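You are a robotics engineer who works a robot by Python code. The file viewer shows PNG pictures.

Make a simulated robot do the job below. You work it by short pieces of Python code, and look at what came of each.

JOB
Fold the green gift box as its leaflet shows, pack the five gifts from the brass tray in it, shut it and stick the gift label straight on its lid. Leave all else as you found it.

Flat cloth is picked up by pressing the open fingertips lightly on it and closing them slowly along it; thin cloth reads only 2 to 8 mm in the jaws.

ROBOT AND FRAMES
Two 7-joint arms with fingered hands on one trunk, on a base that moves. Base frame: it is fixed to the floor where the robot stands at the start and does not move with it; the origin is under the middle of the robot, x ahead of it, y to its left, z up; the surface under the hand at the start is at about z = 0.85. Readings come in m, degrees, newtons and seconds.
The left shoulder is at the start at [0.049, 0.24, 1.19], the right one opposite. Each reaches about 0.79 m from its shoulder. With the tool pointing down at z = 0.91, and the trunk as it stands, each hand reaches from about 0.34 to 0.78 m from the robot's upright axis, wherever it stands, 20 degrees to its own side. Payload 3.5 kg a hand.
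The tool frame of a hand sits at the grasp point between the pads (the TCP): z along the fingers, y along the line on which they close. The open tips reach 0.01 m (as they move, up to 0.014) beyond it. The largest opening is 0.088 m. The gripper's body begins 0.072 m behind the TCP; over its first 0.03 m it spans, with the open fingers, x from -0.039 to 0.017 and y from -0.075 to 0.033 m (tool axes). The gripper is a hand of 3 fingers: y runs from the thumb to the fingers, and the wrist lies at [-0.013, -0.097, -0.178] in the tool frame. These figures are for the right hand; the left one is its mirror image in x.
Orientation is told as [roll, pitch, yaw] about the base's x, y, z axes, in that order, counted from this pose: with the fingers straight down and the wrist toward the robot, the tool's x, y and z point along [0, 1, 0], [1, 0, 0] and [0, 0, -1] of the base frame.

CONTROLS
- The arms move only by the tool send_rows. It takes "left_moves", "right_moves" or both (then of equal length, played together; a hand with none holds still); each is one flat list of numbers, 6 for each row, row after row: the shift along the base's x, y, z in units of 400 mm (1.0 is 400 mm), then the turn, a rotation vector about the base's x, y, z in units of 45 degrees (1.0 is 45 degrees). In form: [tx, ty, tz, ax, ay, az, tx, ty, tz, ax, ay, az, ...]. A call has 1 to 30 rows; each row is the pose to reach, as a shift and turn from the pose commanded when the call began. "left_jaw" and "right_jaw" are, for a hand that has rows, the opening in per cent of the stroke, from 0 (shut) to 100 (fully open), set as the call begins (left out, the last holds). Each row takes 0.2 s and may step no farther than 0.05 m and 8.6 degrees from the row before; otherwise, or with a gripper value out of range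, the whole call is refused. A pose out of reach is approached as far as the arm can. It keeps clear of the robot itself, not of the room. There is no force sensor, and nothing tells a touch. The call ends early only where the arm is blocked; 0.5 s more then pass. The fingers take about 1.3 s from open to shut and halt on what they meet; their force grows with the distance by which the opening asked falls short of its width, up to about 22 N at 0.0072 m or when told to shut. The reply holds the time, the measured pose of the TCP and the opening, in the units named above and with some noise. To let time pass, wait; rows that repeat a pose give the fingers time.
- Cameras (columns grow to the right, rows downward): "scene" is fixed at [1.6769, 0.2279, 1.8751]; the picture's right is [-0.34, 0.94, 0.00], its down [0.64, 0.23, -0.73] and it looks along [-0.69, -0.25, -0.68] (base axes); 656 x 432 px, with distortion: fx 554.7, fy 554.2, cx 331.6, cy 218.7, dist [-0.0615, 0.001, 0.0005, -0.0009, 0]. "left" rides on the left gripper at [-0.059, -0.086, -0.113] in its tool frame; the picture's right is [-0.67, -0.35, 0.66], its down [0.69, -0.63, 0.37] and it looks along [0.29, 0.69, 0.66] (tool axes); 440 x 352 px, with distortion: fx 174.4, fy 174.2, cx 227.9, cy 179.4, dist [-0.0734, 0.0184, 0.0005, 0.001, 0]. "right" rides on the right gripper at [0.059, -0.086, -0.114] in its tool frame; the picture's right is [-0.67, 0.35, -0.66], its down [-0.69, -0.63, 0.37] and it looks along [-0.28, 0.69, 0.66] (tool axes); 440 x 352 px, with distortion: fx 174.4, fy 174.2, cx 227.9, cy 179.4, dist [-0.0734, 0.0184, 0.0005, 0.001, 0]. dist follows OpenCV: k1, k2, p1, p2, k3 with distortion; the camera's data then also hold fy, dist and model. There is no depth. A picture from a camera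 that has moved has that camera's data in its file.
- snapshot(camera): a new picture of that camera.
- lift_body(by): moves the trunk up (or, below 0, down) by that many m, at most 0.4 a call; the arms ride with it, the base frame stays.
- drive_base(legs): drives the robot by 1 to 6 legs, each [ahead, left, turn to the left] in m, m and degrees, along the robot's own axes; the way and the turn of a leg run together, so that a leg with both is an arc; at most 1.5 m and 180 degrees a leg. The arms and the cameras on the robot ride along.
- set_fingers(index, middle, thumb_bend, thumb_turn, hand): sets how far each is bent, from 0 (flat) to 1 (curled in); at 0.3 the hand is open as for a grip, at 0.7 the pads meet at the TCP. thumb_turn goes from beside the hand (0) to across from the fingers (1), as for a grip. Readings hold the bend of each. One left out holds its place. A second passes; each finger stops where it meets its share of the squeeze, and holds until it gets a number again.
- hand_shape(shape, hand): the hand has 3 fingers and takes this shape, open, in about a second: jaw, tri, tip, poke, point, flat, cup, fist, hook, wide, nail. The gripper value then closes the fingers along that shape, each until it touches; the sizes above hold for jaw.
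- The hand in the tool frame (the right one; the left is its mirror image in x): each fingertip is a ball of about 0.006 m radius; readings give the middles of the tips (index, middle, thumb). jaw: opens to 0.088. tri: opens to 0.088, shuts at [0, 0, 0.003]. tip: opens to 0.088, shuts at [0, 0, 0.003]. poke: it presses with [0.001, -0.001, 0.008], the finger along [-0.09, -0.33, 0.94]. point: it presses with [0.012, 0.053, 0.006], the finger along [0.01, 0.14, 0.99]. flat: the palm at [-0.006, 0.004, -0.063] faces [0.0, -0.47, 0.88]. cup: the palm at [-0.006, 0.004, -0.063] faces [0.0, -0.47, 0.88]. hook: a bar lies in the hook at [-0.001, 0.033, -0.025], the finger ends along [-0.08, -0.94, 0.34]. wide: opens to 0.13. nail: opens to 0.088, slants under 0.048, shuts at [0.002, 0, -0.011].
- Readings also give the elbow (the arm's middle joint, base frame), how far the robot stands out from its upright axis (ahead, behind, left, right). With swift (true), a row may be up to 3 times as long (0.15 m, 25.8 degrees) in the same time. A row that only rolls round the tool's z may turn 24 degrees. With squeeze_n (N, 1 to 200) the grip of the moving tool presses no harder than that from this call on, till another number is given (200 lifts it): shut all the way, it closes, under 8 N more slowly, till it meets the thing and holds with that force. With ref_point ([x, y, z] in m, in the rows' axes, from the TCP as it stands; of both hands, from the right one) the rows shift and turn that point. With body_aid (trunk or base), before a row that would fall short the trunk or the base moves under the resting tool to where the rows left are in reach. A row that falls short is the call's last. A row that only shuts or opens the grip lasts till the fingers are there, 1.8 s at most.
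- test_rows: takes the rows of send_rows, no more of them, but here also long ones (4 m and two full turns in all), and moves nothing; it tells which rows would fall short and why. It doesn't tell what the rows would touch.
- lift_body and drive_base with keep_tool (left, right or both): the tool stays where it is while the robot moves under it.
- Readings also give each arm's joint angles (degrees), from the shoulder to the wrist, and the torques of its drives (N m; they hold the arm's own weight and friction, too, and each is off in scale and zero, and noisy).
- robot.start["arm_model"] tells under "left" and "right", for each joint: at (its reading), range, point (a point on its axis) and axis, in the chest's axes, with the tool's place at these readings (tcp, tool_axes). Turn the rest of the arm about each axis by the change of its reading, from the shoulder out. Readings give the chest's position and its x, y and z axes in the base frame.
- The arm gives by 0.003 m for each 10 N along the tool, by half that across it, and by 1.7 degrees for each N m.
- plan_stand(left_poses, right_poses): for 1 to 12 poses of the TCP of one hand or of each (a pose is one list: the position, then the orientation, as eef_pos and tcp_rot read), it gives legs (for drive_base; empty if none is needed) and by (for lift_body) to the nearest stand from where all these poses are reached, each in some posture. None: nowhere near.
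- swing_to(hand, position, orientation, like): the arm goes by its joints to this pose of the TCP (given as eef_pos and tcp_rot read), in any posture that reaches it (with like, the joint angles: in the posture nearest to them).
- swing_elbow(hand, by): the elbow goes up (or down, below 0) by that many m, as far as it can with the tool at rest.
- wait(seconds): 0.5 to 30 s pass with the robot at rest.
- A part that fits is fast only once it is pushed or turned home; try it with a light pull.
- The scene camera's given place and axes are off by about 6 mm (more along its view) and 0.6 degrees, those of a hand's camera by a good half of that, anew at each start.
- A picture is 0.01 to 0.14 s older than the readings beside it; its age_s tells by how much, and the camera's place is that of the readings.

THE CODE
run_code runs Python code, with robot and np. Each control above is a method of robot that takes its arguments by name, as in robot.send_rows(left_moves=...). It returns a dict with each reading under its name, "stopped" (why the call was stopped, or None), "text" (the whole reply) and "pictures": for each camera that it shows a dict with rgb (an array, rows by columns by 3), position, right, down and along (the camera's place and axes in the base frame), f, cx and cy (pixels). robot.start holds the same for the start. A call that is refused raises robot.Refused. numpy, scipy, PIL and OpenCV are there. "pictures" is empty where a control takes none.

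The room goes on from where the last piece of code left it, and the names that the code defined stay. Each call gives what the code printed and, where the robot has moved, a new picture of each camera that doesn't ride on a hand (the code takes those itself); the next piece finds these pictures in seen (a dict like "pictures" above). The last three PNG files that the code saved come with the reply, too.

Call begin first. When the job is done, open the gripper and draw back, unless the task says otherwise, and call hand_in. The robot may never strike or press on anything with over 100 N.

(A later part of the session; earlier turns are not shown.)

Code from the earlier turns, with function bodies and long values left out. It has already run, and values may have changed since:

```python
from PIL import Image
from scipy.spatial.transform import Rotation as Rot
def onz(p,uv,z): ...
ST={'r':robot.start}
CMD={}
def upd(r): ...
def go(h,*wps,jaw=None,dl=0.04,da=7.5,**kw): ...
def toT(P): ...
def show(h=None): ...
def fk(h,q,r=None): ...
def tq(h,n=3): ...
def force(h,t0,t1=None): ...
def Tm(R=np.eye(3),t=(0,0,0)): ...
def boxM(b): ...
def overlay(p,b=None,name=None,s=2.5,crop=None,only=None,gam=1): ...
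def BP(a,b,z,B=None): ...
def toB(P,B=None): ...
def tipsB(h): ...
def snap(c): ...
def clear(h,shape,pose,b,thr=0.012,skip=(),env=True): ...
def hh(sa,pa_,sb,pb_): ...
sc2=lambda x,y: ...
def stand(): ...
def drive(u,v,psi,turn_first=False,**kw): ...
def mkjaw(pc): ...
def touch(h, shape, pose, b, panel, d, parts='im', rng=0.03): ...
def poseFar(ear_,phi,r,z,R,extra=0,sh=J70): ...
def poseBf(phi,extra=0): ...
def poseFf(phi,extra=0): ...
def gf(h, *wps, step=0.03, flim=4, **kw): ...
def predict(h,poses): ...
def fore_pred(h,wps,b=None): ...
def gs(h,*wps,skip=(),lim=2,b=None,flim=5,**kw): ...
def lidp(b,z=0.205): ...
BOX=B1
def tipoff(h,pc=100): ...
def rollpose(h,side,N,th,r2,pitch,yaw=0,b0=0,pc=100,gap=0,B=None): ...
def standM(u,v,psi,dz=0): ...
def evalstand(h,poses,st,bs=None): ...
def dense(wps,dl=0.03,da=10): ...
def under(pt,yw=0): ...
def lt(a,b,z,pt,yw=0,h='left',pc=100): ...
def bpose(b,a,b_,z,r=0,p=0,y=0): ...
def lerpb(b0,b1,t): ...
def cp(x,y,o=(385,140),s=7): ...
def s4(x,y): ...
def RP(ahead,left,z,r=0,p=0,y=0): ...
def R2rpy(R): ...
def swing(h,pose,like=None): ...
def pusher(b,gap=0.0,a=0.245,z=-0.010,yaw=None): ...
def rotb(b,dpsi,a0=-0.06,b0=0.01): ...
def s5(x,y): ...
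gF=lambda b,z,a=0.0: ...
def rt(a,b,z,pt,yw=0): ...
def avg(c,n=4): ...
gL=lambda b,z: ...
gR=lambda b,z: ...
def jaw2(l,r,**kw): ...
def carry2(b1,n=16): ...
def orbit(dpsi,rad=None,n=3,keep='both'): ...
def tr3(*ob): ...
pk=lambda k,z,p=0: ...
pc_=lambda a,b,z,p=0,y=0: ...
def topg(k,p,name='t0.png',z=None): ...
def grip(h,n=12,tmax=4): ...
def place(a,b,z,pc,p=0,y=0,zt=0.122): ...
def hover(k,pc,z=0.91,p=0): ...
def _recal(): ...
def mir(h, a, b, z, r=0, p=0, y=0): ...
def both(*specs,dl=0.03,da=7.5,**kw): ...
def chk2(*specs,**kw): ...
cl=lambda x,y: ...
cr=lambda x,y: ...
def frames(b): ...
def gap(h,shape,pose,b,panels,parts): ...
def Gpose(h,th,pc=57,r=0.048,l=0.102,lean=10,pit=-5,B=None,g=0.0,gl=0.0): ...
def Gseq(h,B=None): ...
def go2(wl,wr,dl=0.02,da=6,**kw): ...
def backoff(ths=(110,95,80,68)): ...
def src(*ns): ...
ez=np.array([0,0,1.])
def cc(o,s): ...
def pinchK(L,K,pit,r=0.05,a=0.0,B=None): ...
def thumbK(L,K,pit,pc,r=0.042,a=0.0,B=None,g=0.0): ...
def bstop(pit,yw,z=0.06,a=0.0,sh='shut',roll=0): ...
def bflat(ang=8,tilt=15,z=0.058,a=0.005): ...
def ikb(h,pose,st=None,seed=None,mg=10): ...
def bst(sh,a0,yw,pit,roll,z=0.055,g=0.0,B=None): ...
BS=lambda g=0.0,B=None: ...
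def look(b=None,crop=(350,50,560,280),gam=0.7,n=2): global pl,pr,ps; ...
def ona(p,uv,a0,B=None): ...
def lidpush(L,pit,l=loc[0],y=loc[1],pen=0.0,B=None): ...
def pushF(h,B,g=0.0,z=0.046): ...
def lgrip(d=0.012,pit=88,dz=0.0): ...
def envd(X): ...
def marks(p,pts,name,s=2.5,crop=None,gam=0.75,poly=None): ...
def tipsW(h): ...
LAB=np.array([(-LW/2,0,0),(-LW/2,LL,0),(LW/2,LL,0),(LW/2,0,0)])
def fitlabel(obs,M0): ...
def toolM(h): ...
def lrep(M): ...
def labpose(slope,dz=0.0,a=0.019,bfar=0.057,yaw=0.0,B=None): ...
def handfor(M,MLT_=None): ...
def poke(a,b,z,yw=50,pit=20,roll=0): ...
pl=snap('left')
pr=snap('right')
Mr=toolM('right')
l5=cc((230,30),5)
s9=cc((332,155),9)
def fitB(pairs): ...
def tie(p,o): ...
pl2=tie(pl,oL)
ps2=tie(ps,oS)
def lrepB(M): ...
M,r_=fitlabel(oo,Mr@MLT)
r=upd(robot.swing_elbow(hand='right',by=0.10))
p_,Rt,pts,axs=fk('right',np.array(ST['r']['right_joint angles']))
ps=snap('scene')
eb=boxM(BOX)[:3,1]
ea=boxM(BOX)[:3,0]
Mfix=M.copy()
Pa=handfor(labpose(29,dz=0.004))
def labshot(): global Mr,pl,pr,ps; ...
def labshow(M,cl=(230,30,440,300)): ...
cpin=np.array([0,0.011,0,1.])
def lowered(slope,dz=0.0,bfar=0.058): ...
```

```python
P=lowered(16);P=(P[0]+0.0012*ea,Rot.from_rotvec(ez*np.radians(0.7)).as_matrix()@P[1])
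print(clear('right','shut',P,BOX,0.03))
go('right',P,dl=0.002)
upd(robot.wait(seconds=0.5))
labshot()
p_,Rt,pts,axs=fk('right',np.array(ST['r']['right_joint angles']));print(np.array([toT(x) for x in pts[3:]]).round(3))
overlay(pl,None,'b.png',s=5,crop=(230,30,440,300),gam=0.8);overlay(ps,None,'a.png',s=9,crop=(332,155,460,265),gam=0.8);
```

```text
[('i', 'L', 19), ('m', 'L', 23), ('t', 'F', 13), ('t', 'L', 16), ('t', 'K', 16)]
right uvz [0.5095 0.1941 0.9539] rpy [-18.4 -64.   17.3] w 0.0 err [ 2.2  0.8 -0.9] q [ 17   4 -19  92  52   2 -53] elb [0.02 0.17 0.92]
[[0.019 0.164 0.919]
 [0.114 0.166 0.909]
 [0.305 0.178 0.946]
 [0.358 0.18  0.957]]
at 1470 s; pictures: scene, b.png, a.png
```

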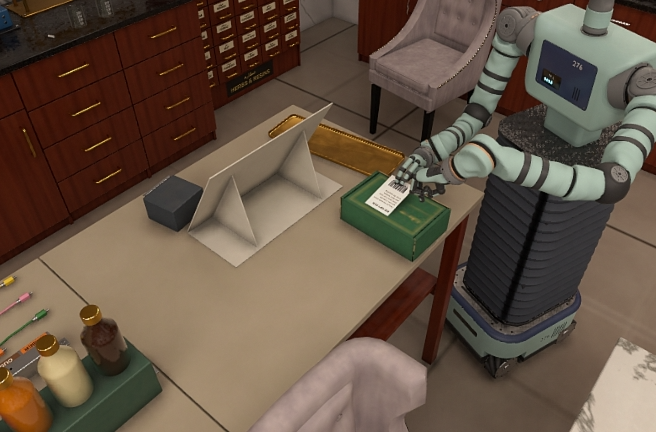

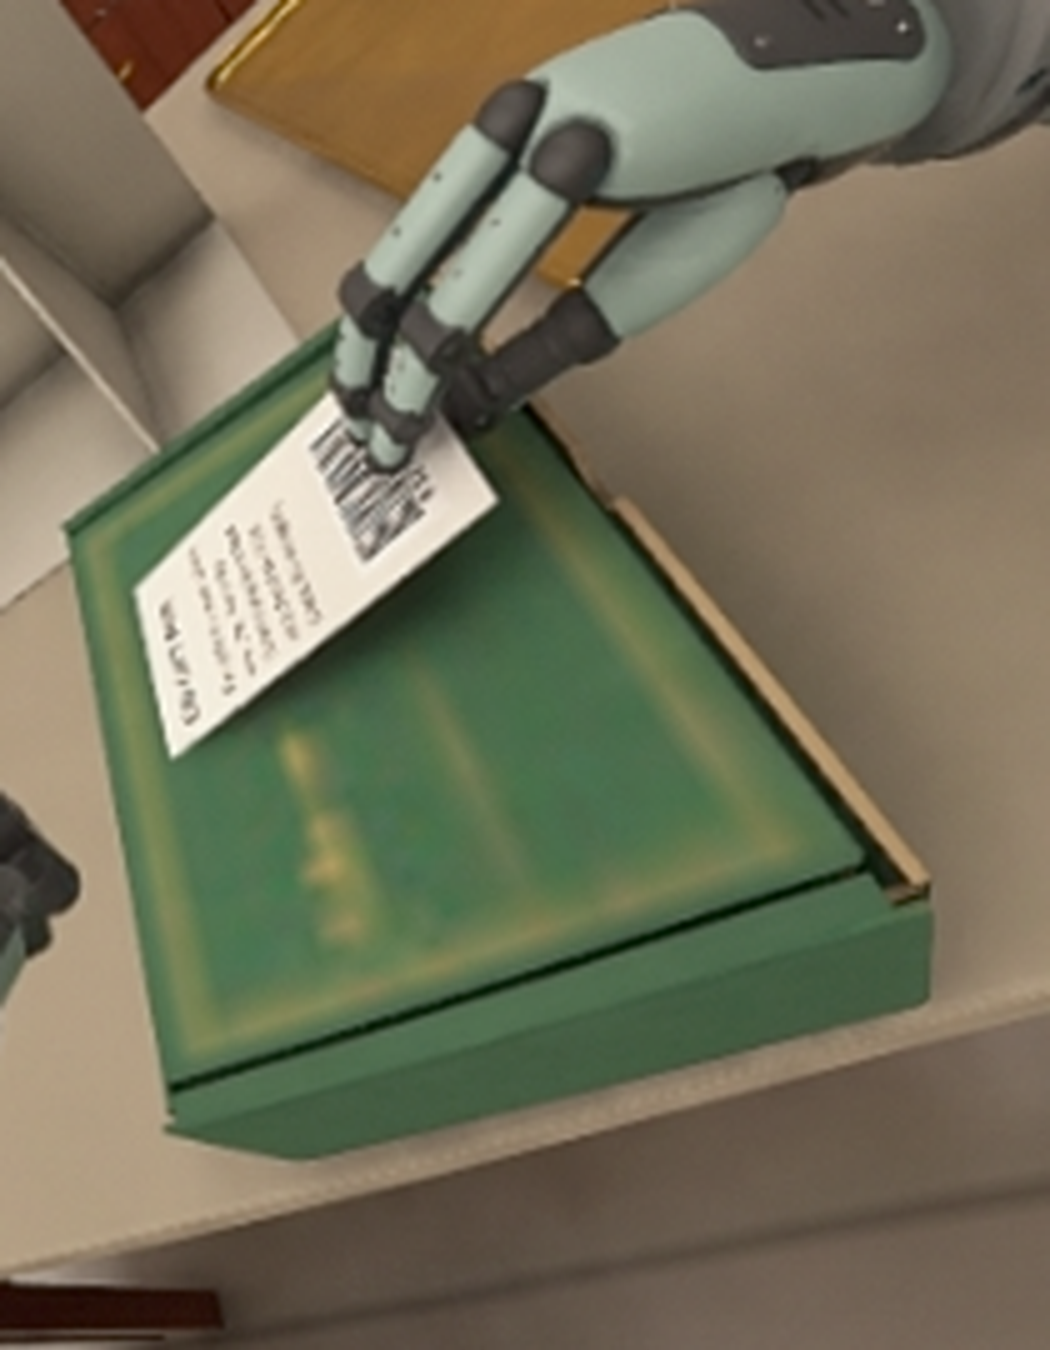

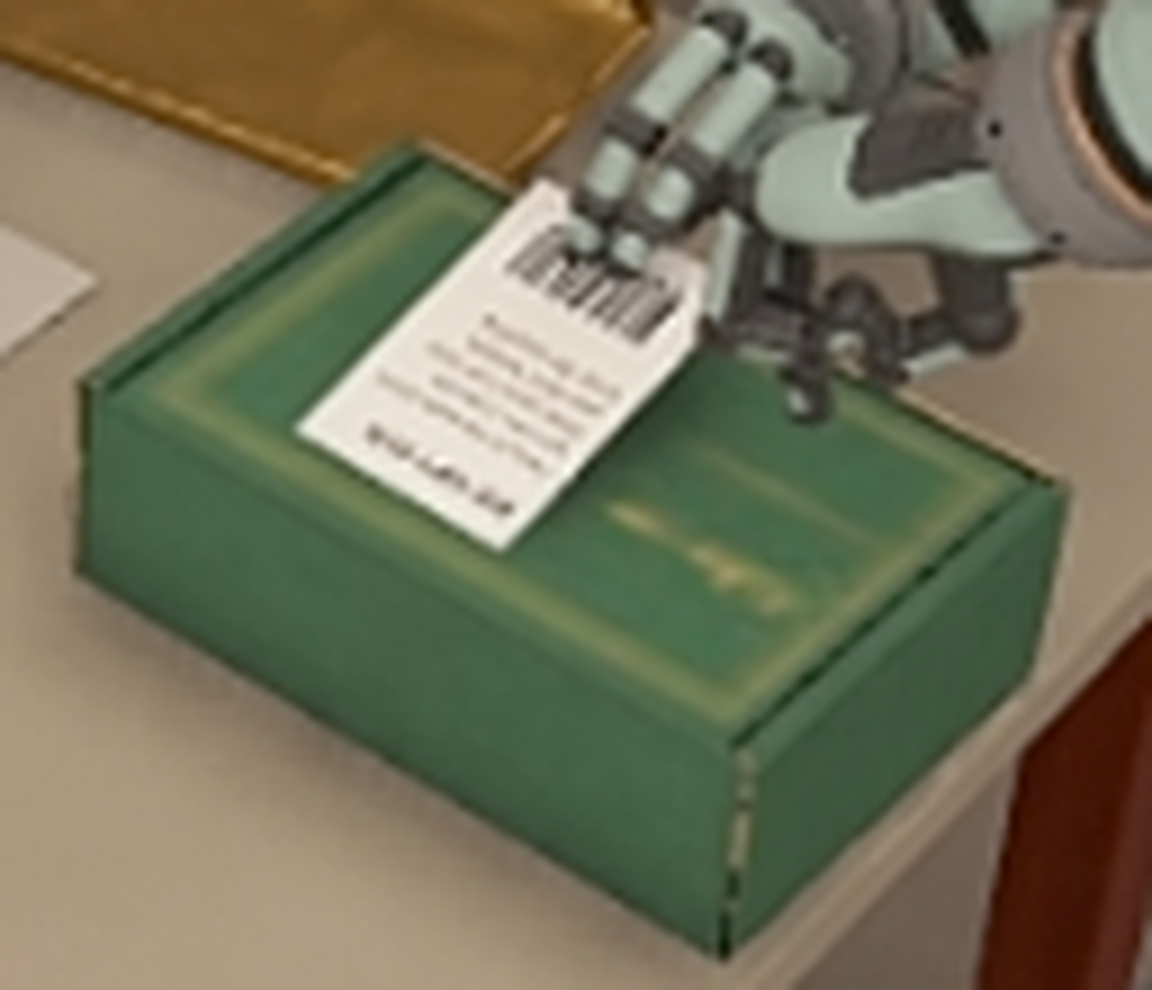

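```python
oo=[(pl2,0,l5(499,500)),(pl2,1,l5(172,759)),(pl2,2,l5(134,592)),(ps2,1,s9(500,552)),(ps2,2,s9(294,430)),(ps2,3,s9(540,178))]
M,r_=fitlabel(oo,labpose(16));print(r_);lrepB(M)
for p,xs in ((pl2,(l5(172,759),l5(134,592))),(ps2,(s9(500,552),s9(294,430)))):
    q=[toB(onz(p,np.array(x)-0.5,0.853+0.0775)) for x in xs];d=q[1]-q[0];print(np.round(q,4).tolist(),np.degrees(np.arctan2(d[1],d[0])).round(1))
# hinge line and front wall line as seen by the same cameras
for p,xs in ((pl2,(l5(166,1060),l5(74,550))),(pl2,(l5(915,862),l5(535,398))),(ps2,(s9(730,745),s9(105,392)))):
    q=[toB(onz(p,np.array(x)-0.5,0.853+0.077)) for x in xs];d=q[1]-q[0];print('ref',np.round(q,4).tolist(),np.degrees(np.arctan2(d[1],d[0])).round(1))
print(np.round(ST['r']['left_fingertips'],4))
Pk=poke(0.019,0.040,0.085,60,15);print(hh('poke',Pk,'shut',CMD['right']),clear('left','poke',Pk,BOX,0.03))
```

```text
[ 0.2  0.3 -0.3  0.7  0.6  0.3 -0.1 -0.9 -0.5 -0.4 -0.6 -0.8]
BL,TL,TR,BR [[-0.0181, -0.0557, 0.1085], [-0.0166, 0.056, 0.0786], [0.0608, 0.0545, 0.0766], [0.0594, -0.0573, 0.1066]] yaw -0.7 faredge yaw -1.1 slope 15.0 roll -1.5
[[-0.0149, 0.0559, 0.0775], [0.0616, 0.0552, 0.0775]] -0.5
[[-0.0182, 0.0575, 0.0775], [0.0583, 0.0556, 0.0775]] -1.4
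ref [[-0.1036, 0.0778, 0.077], [0.1048, 0.0772, 0.077]] -0.2
ref [[-0.1132, -0.0806, 0.077], [0.0371, -0.0793, 0.077]] 0.5
ref [[-0.1119, 0.0771, 0.077], [0.1105, 0.0789, 0.077]] 0.5
[[-0.0021 -0.0004  0.002 ]
 [ 0.0068 -0.0026 -0.0396]
 [-0.0054 -0.002  -0.0338]]
(np.float64(0.047), 'cam', 'palm') [('i', 'L', 8), ('t', 'L', 26)]
at 1470 s; pictures: none, as the robot has not moved
```

```python
P,R=CMD['right'];go('right',(P+0.0015*eb,Rot.from_rotvec(ez*np.radians(0.9)).as_matrix()@R),dl=0.001,da=0.4,quiet=True)
def poke(a,b,z,yw=60,pit=15,roll=0):
    R=mir('left',0,0,0,roll,-pit,yw)[1];tt=np.array([-0.002,-0.0004,0.0022])
    return (BP(a,b,z+0.006)-R@tt,R)
w=[poke(-0.02,0.05,0.135),poke(0.019,0.041,0.105),poke(0.019,0.041,0.090)]
gs('left',*w,dl=0.012)
upd(robot.wait(seconds=0.5))
pl=snap('left');ps=avg('scene',2)
marks(pl,[BP(0.019,0.041,0.082)],'b.png',s=4,crop=(180,60,440,330),gam=0.8);marks(ps,[BP(0.019,0.041,0.082)],'a.png',s=9,crop=(332,155,460,265),gam=0.8);print(tipsB('left'))
```

```text
left uvz [0.5964 0.1896 0.9498] rpy [  0.3 -15.  -62.3] w 0.0 err [-1.8 -2.8 -1.4] q [ 67  20 -48  58  68 -48  13] elb [0.38 0.56 1.1 ]
[[0.021  0.0404 0.0951]
 [0.0055 0.0415 0.1347]
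 [0.0134 0.032  0.1292]]
at 1475 s; pictures: scene, b.png, a.png
```

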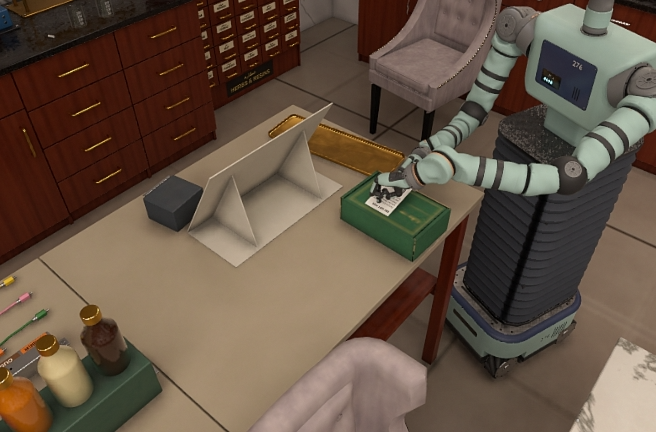

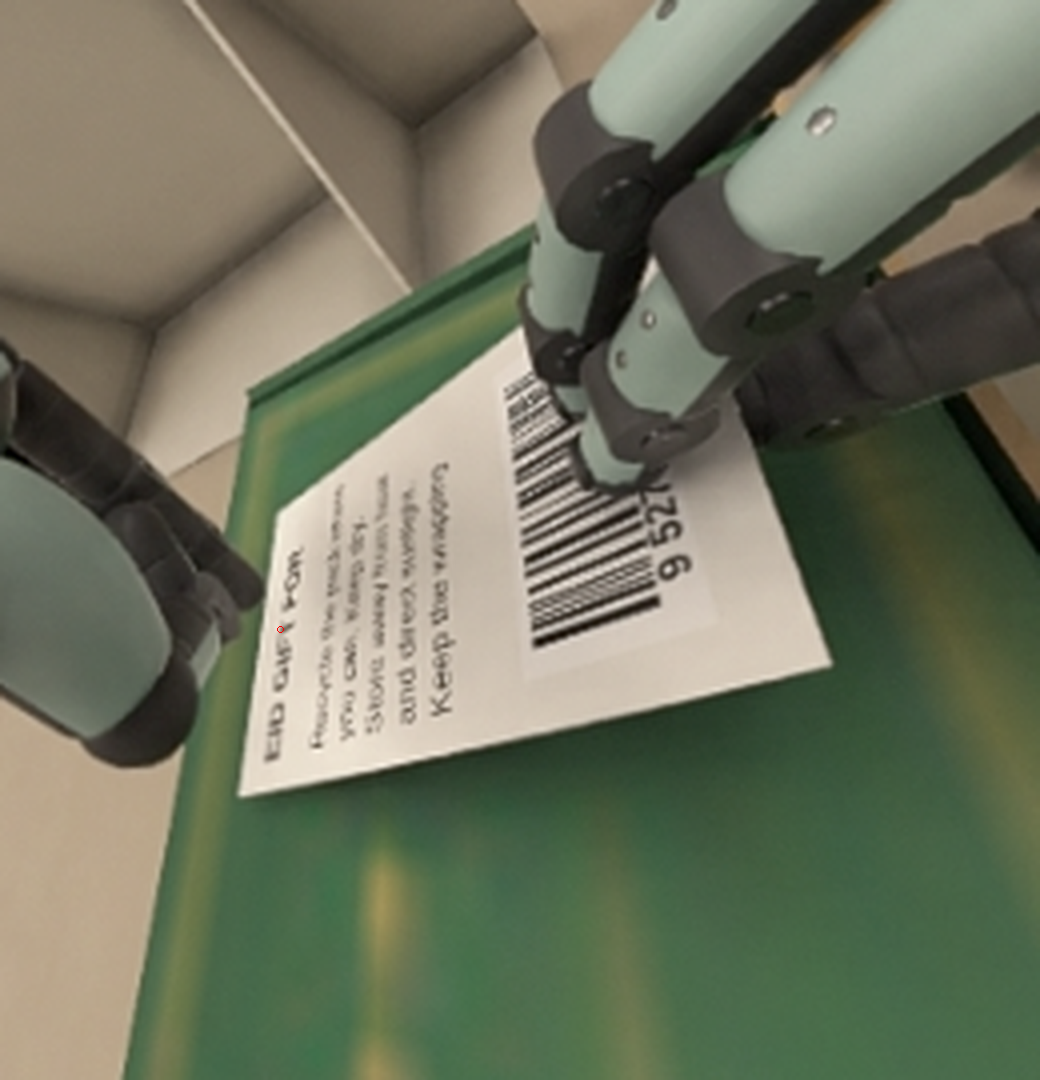

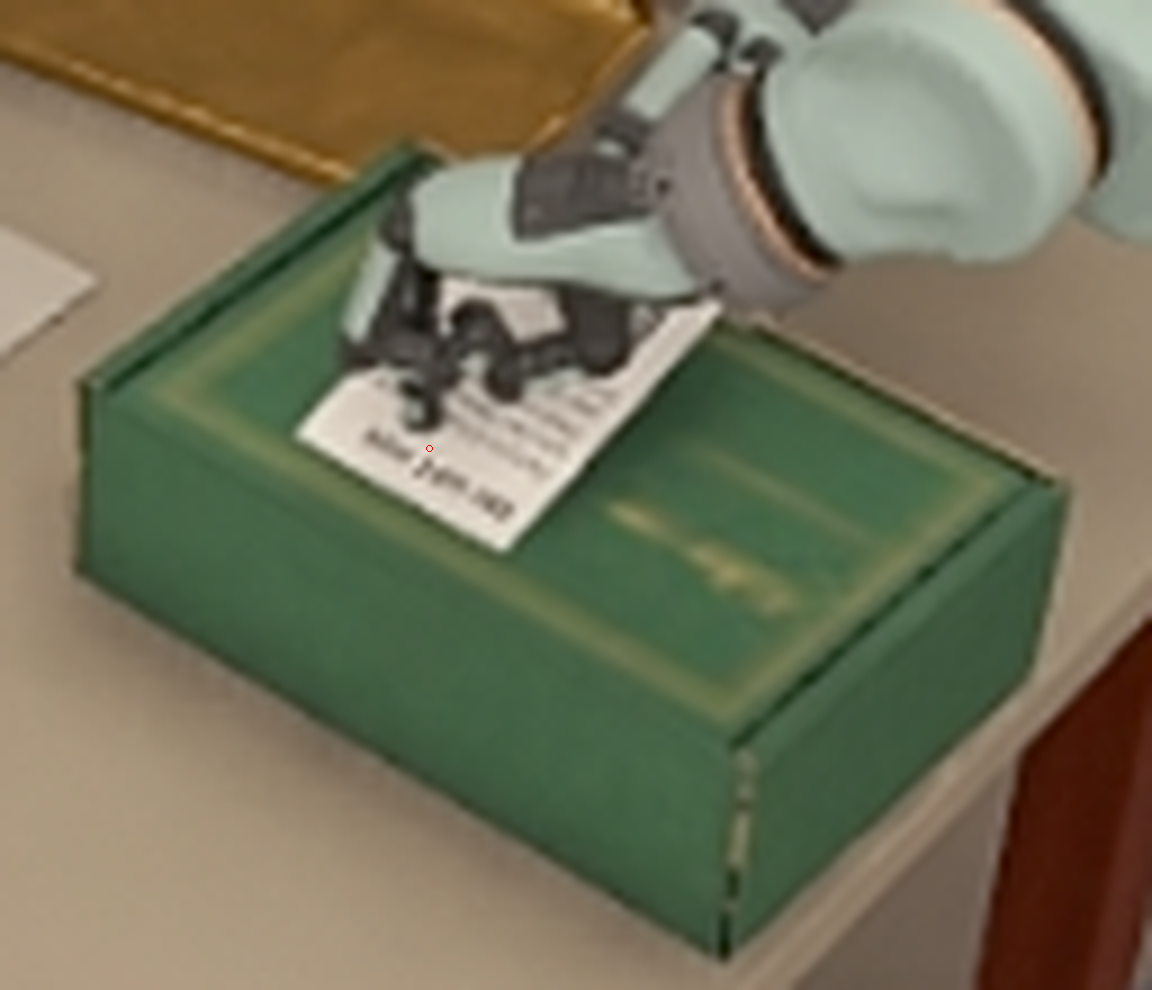

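```python
t0l=tq('left',4)
for z in (0.086,0.0835,0.0815,0.080):
    go('left',poke(0.0175,0.040,z),dl=0.002,quiet=True);upd(robot.wait(seconds=0.5))
    print(z,tipsB('left')[0].round(4),force('left',t0l).round(1),np.round(ST['r']['left_fingertips'][0],4))
pl=snap('left');ps=avg('scene',2)
overlay(pl,None,'b.png',s=4,crop=(180,60,440,330),gam=0.8);overlay(ps,None,'a.png',s=9,crop=(332,155,460,265),gam=0.8);
```

```text
0.086 [0.0207 0.0401 0.0921] [ 0.4 -0.6 -0.2] [-0.0021 -0.0004  0.002 ]
0.0835 [0.0191 0.0404 0.0891] [-0.4  0.4  0.3] [-0.0021 -0.0004  0.002 ]
0.0815 [0.0191 0.0391 0.0876] [-0.6 -0.   0.2] [-0.0021 -0.0004  0.002 ]
0.08 [0.0188 0.0395 0.0856] [ 0.1 -0.4 -0. ] [-0.0021 -0.0004  0.002 ]
at 1482 s; pictures: scene, b.png, a.png
```

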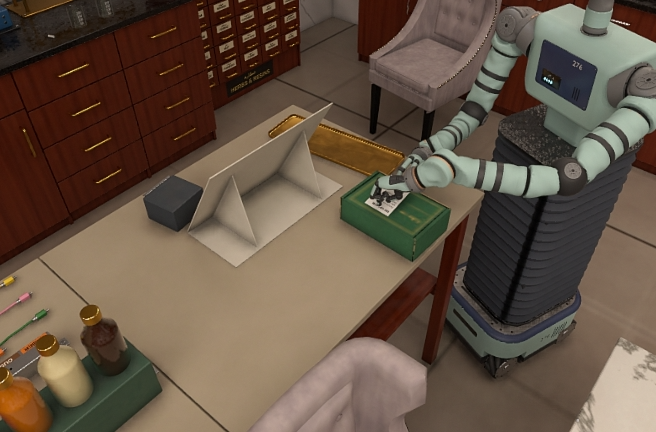

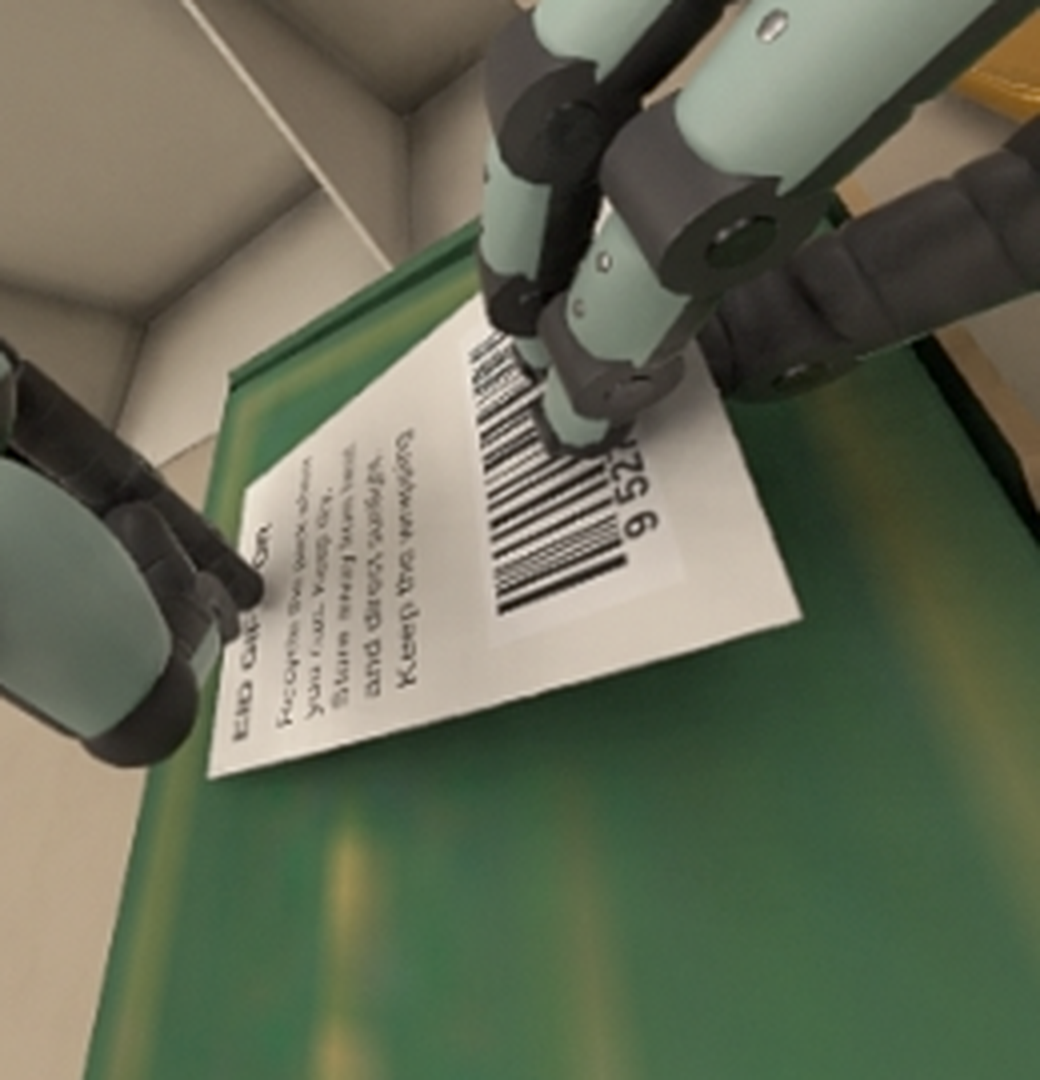

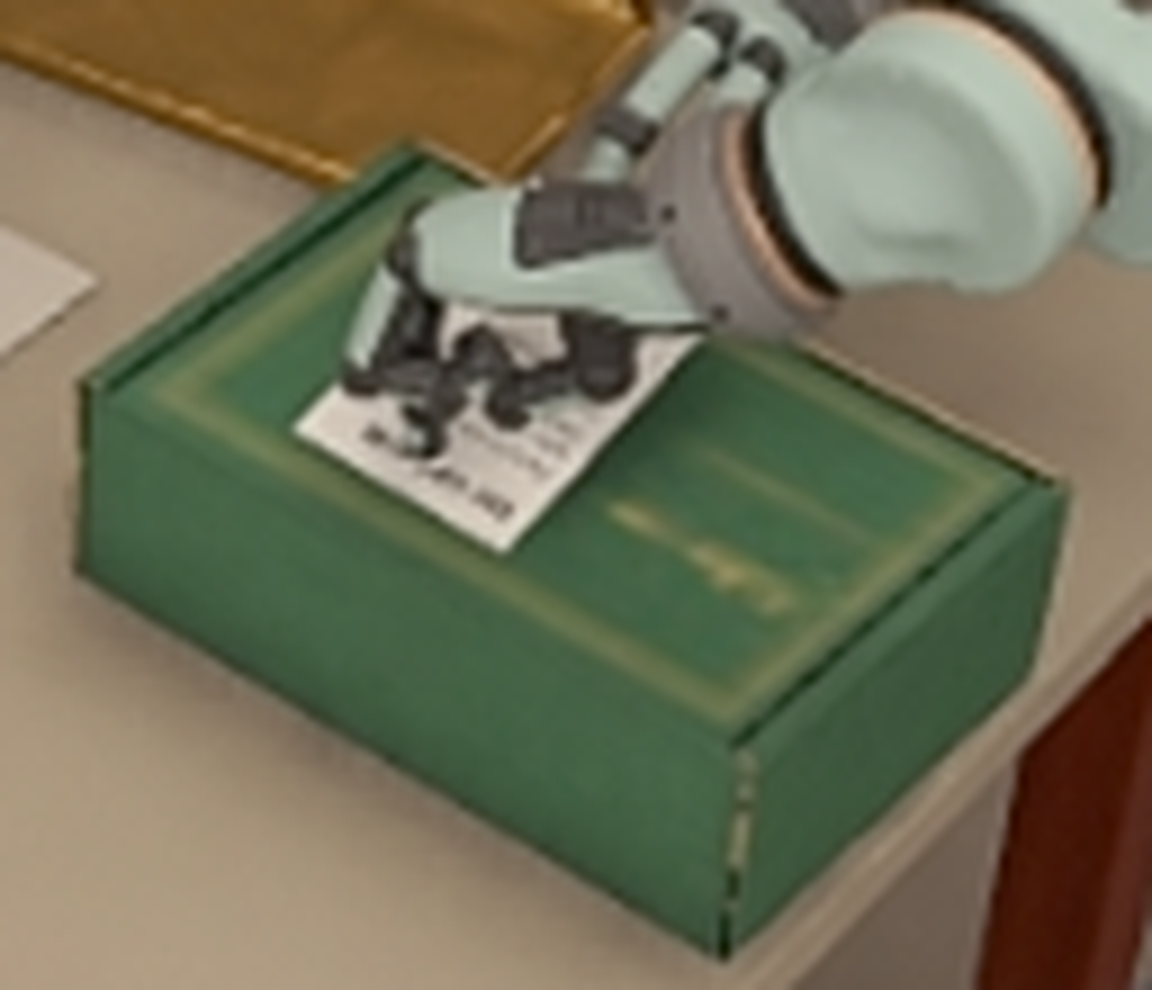

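```python
ims=[]
for z in (0.0788,0.0776):
    go('left',poke(0.0175,0.040,z),dl=0.002,quiet=True);upd(robot.wait(seconds=0.5))
    f=force('left',t0l);print(z,tipsB('left')[0].round(4),f.round(1),np.round(ST['r']['left_fingertips'][0],4),np.round(ST['r']['right_fingertips'],4).tolist())
    ims.append(np.array(overlay(snap('left'),None,None,s=3,crop=(200,100,440,300),gam=0.8)))
    if f[2]<-2:break
Image.fromarray(np.hstack(ims)).save('a.png')
```

```text
0.0788 [0.0183 0.0399 0.0857] [-0.1 -0.6 -0.3] [-0.0021 -0.0004  0.002 ] [[0.0042, 0.0041, 0.0029], [-0.01, 0.0031, 0.0039], [-0.0011, -0.0046, 0.0022]]
0.0776 [0.0223 0.0437 0.0848] [-0.6  0.6 -0.3] [-0.0007  0.0036  0.003 ] [[0.0042, 0.0041, 0.0029], [-0.01, 0.0031, 0.0039], [-0.0011, -0.0046, 0.0022]]
at 1484 s; pictures: scene, a.png
```

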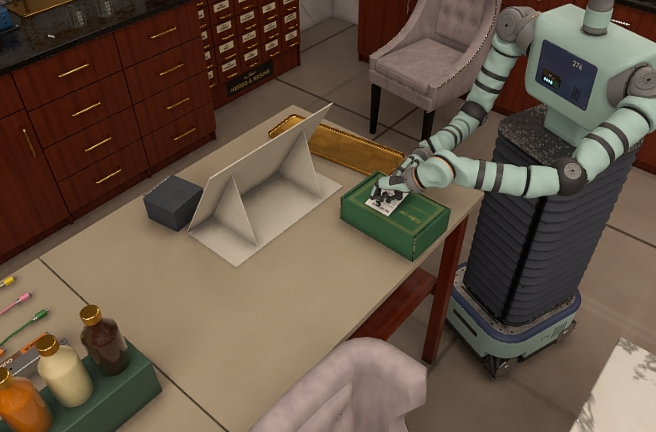

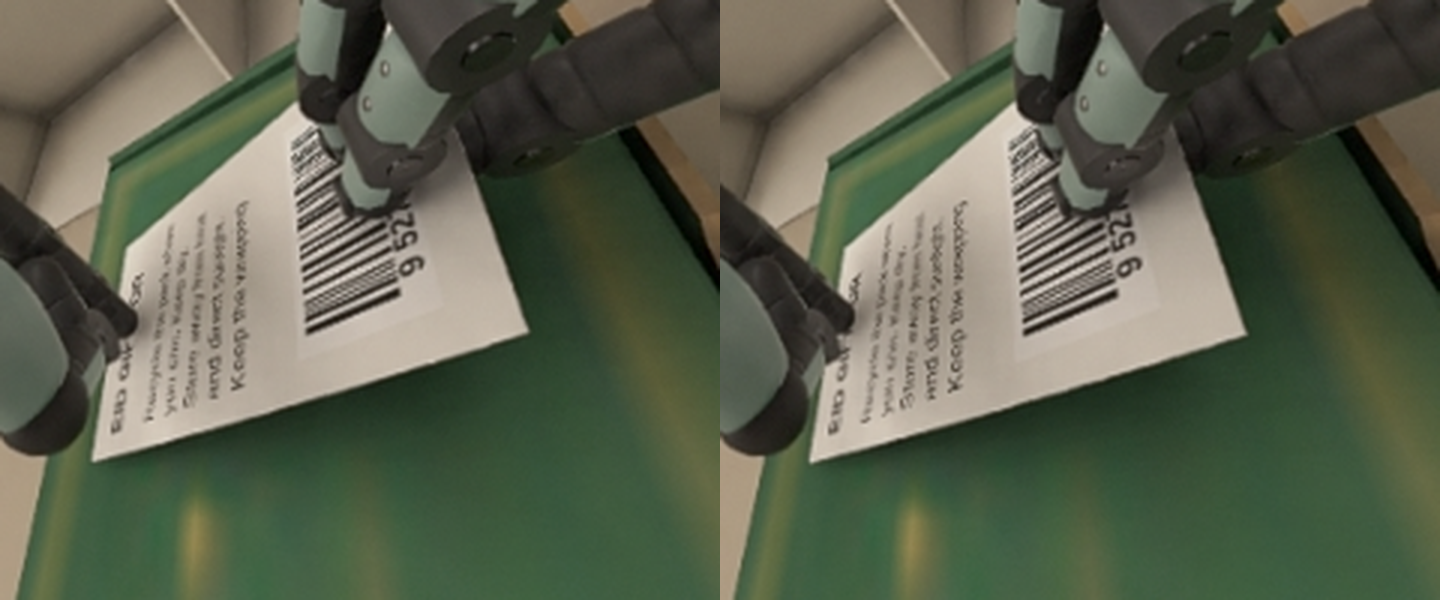

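```python
go('left',poke(0.0175,0.040,0.077),dl=0.002,quiet=True)
upd(robot.set_fingers(index=0.52,middle=0.52,hand='right'));upd(robot.wait(seconds=0.5))
print(force('left',t0l).round(1),np.round(ST['r']['left_fingertips'][0],4),np.round(ST['r']['right_fingertips'],4).tolist(),tipsB('right').round(4).tolist())
pl=snap('left');ps=avg('scene',2)
overlay(pl,None,'b.png',s=4,crop=(180,60,440,330),gam=0.8);overlay(ps,None,'a.png',s=9,crop=(332,155,460,265),gam=0.8);
```

```text
[ 1.2 -2.7 -4.7] [-0.0021 -0.0023  0.0012] [[0.0065, 0.024, 0.0023], [-0.0115, 0.0226, 0.005], [-0.0013, -0.0046, 0.0032]] [[0.0106, -0.0346, 0.1201], [0.0286, -0.0317, 0.1201], [0.0225, -0.0449, 0.0949]]
at 1486 s; pictures: scene, b.png, a.png
```

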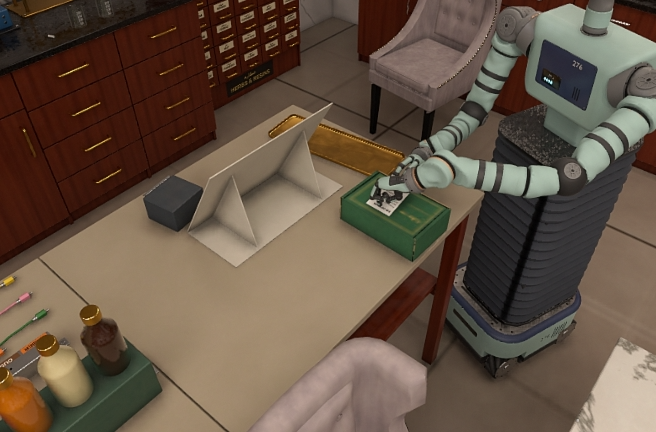

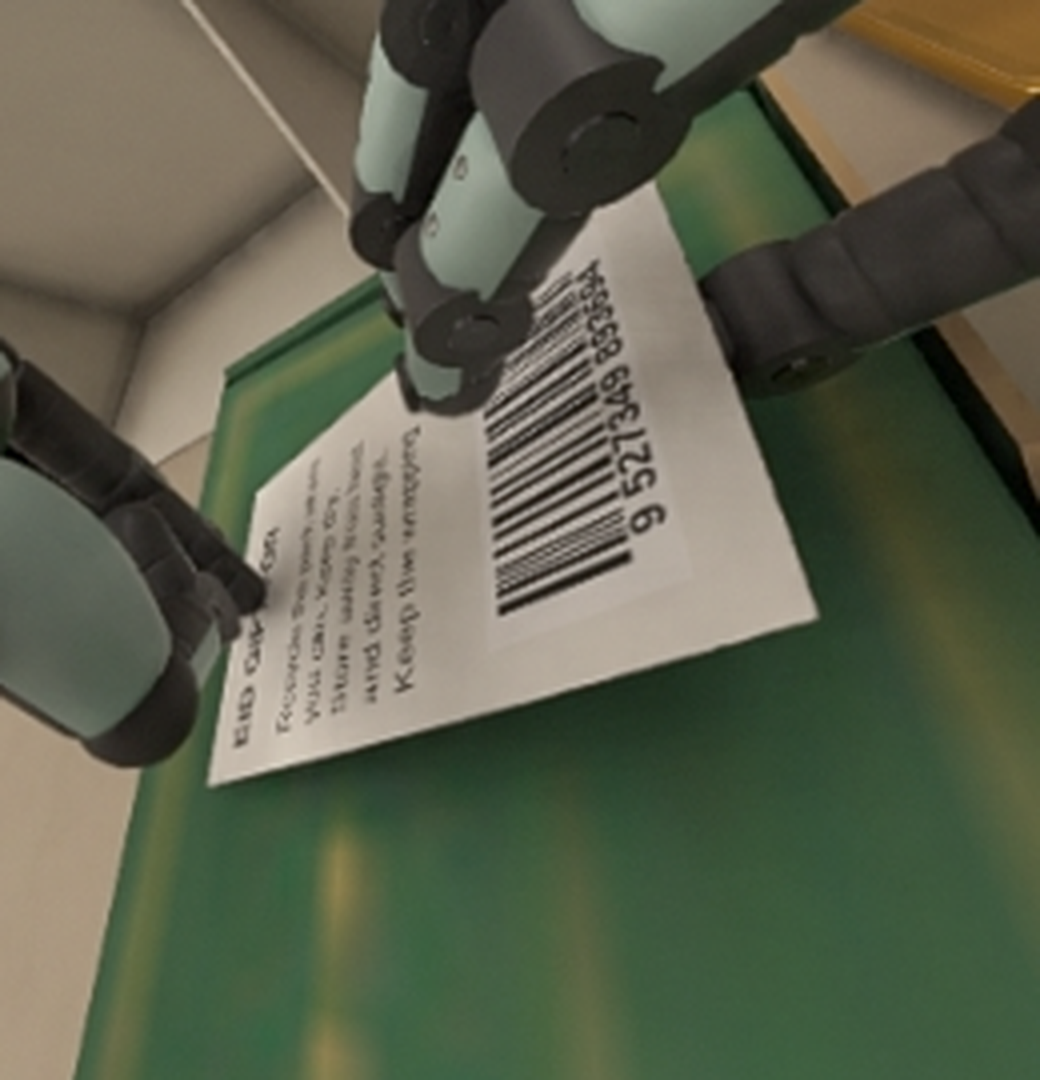

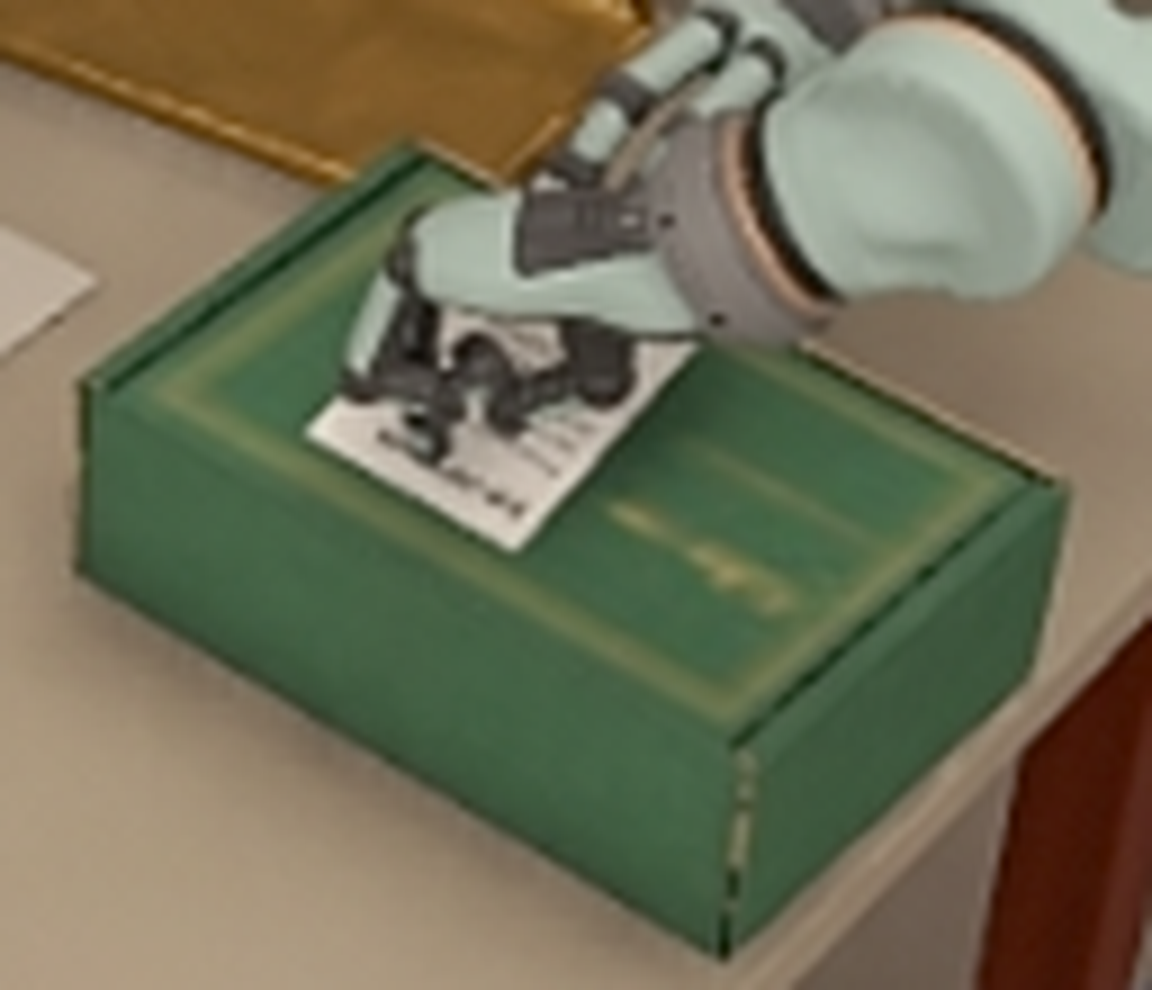

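```python
l4=cc((180,60),4)
for nm,xs in (('hinge',((78,1070),(222,400))),('front',((1035,482),(770,85))),('faredge',((208,787),(257,491)))):
    q=[toB(onz(pl,np.array(l4(*x))-0.5,0.853+0.077)) for x in xs];d=q[1]-q[0];print(nm,np.round(q,4).tolist(),np.degrees(np.arctan2(d[1],d[0])).round(1))
M,r_=fitlabel([(pl,0,l4(819,617)),(pl,1,l4(208,787)),(pl,2,l4(257,491))],labpose(13));print(r_);lrepB(M)
q=[toB(onz(ps2,np.array(x)-0.5,0.853+0.0775)) for x in (s9(515,554),s9(306,433))];d=q[1]-q[0];print(np.round(q,4).tolist(),np.degrees(np.arctan2(d[1],d[0])).round(1))
print(toB(onz(pl,np.array(l4(223,372))-0.5,0.853+0.0765)).round(4))
```

```text
hinge [[-0.0711, 0.073, 0.077], [0.1025, 0.074, 0.077]] 0.4
front [[0.0055, -0.0758, 0.077], [0.0995, -0.077, 0.077]] -0.7
faredge [[-0.0194, 0.0499, 0.077], [0.0556, 0.0499, 0.077]] -0.0
[ 0.  0.  0. -0. -0.  0.]
BL,TL,TR,BR [[-0.0192, -0.0564, 0.1063], [-0.0181, 0.0544, 0.0731], [0.0594, 0.0538, 0.0735], [0.0583, -0.057, 0.1068]] yaw -0.6 faredge yaw -0.4 slope 16.7 roll 0.4
[[-0.0219, 0.0553, 0.0775], [0.0549, 0.0543, 0.0775]] -0.7
[0.1182 0.0777 0.0765]
at 1486 s; pictures: none, as the robot has not moved
```

```python
P,R=CMD['right']
go2([poke(0.0175,0.040,0.0762)],[(P-0.005*ez-0.003*eb,R)],dl=0.002,quiet=True)
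go2([poke(0.0175,0.040,0.076),poke(0.0175,0.040,0.0755)],[(P-0.005*ez-0.012*eb,R),(P-0.004*ez-0.024*eb,R)],dl=0.002,quiet=True)
upd(robot.wait(seconds=0.5))
print(force('left',t0l).round(1),np.round(ST['r']['left_fingertips'][0],4),tipsB('right').round(4).tolist())
pl=snap('left');ps=avg('scene',2)
overlay(pl,None,'b.png',s=4,crop=(180,60,440,330),gam=0.8);overlay(ps,None,'a.png',s=9,crop=(332,155,460,265),gam=0.8);
```

```text
[-1.4  1.2  0.6] [-0.0023  0.0002  0.0021] [[0.0133, -0.0578, 0.1174], [0.027, -0.0562, 0.1191], [0.0226, -0.0696, 0.0921]]
at 1491 s; pictures: scene, b.png, a.png
```

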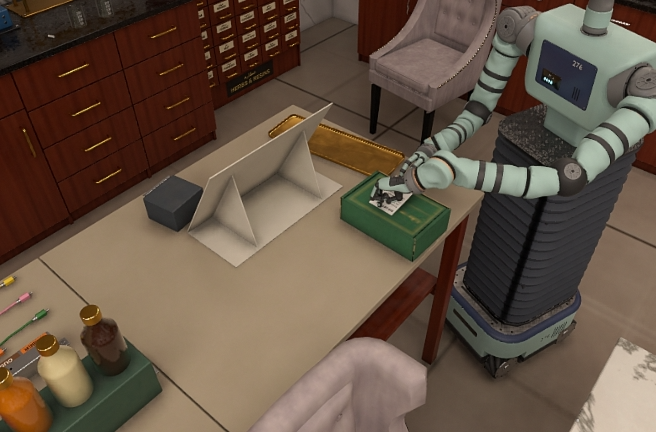

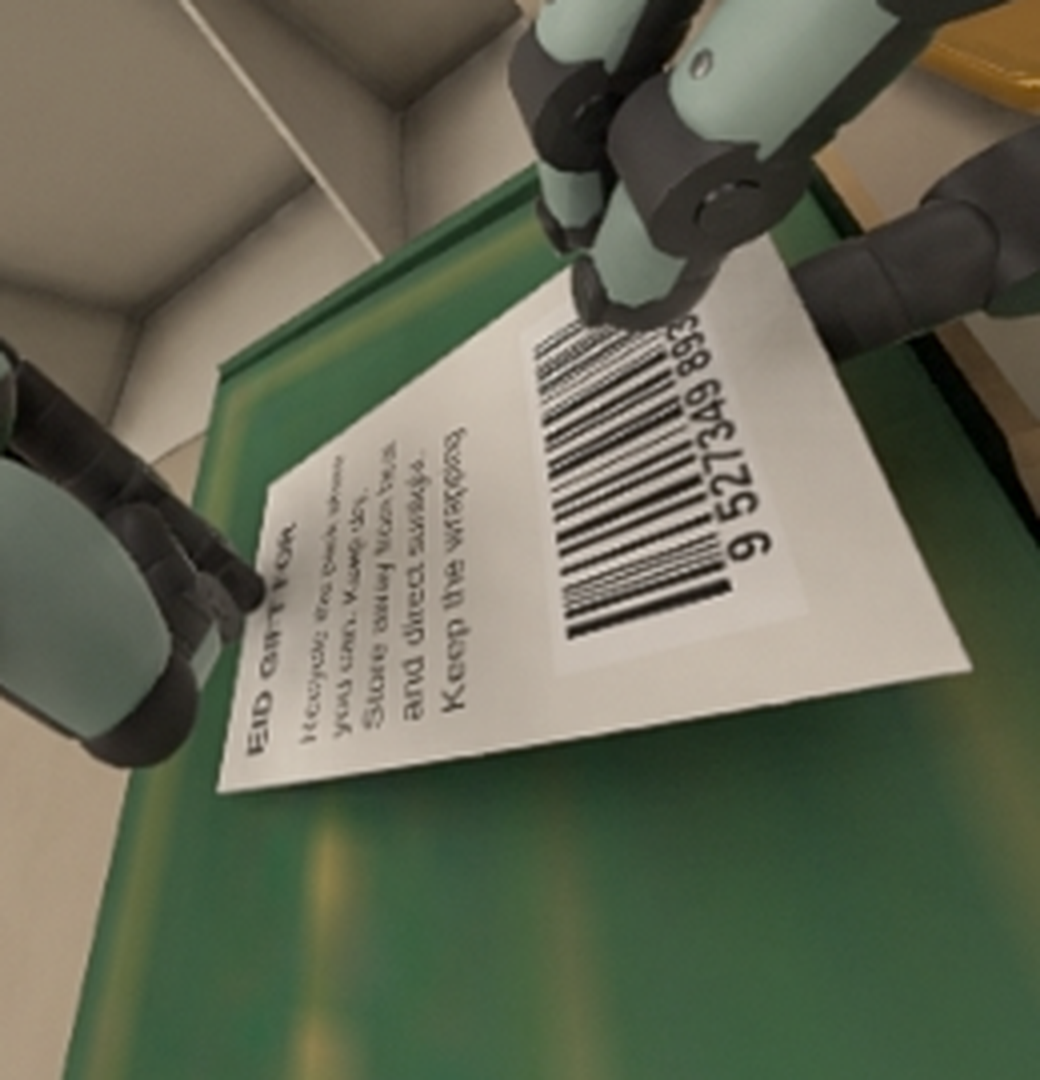

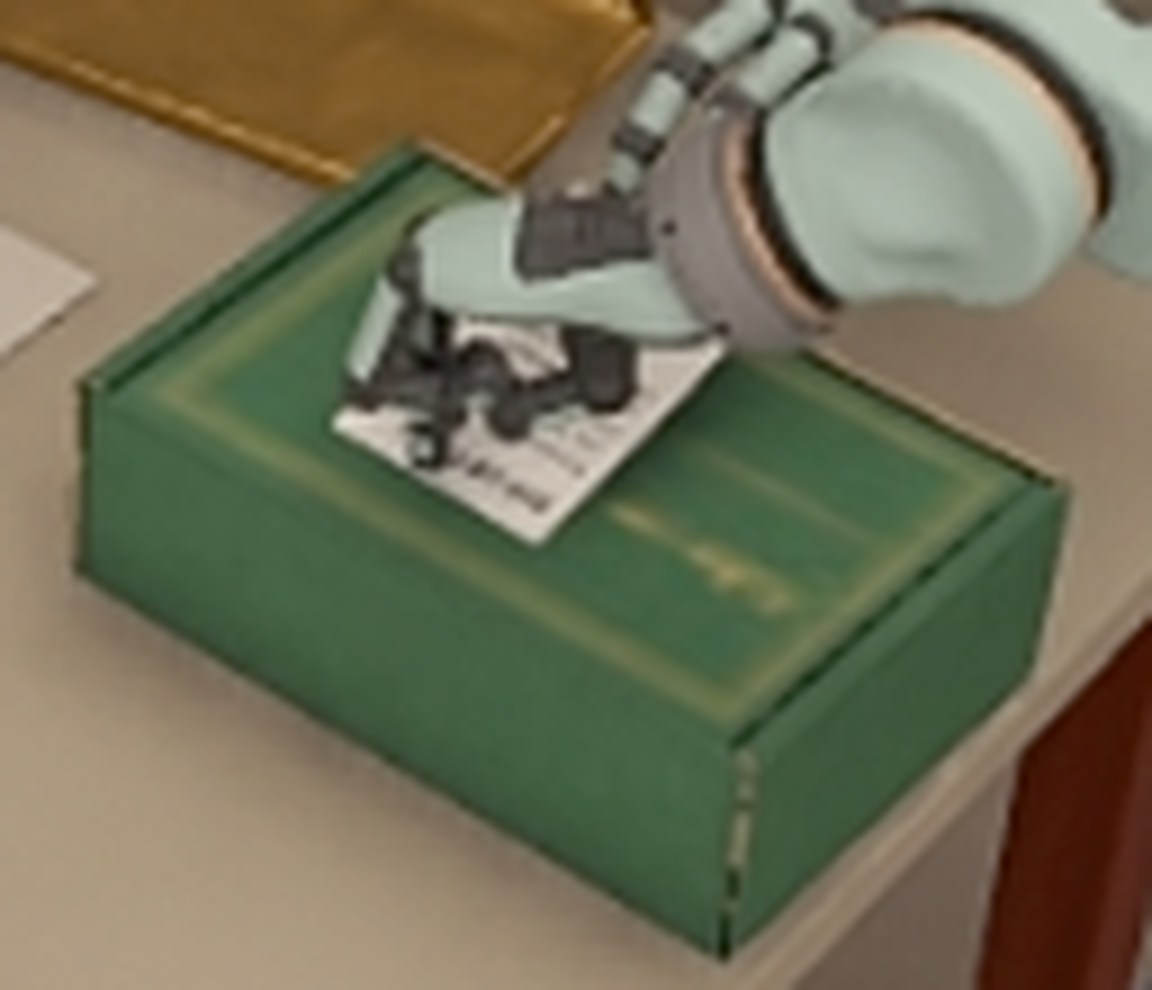

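```python
M,r_=fitlabel([(pl,0,l4(972,668)),(pl,1,l4(218,793)),(pl,2,l4(268,485))],labpose(11,bfar=0.045));print(r_);lrepB(M)
q=[toB(onz(ps2,np.array(x)-0.5,0.853+0.0775)) for x in (s9(540,548),s9(330,425))];d=q[1]-q[0];print(np.round(q,4).tolist(),np.degrees(np.arctan2(d[1],d[0])).round(1))
pr=snap('right');overlay(pr,None,'c.png',s=6,crop=(130,140,310,290),gam=0.55);print(tipsB('left')[0])
```

```text
[ 0. -0.  0. -0. -0.  0.]
BL,TL,TR,BR [[-0.023, -0.0664, 0.0982], [-0.0204, 0.0465, 0.0732], [0.0571, 0.0449, 0.074], [0.0545, -0.0681, 0.099]] yaw -1.3 faredge yaw -1.2 slope 12.5 roll 0.6
[[-0.0256, 0.0486, 0.0775], [0.0519, 0.0469, 0.0775]] -1.2
[0.02   0.0392 0.0823]
at 1491 s; pictures: c.png
```

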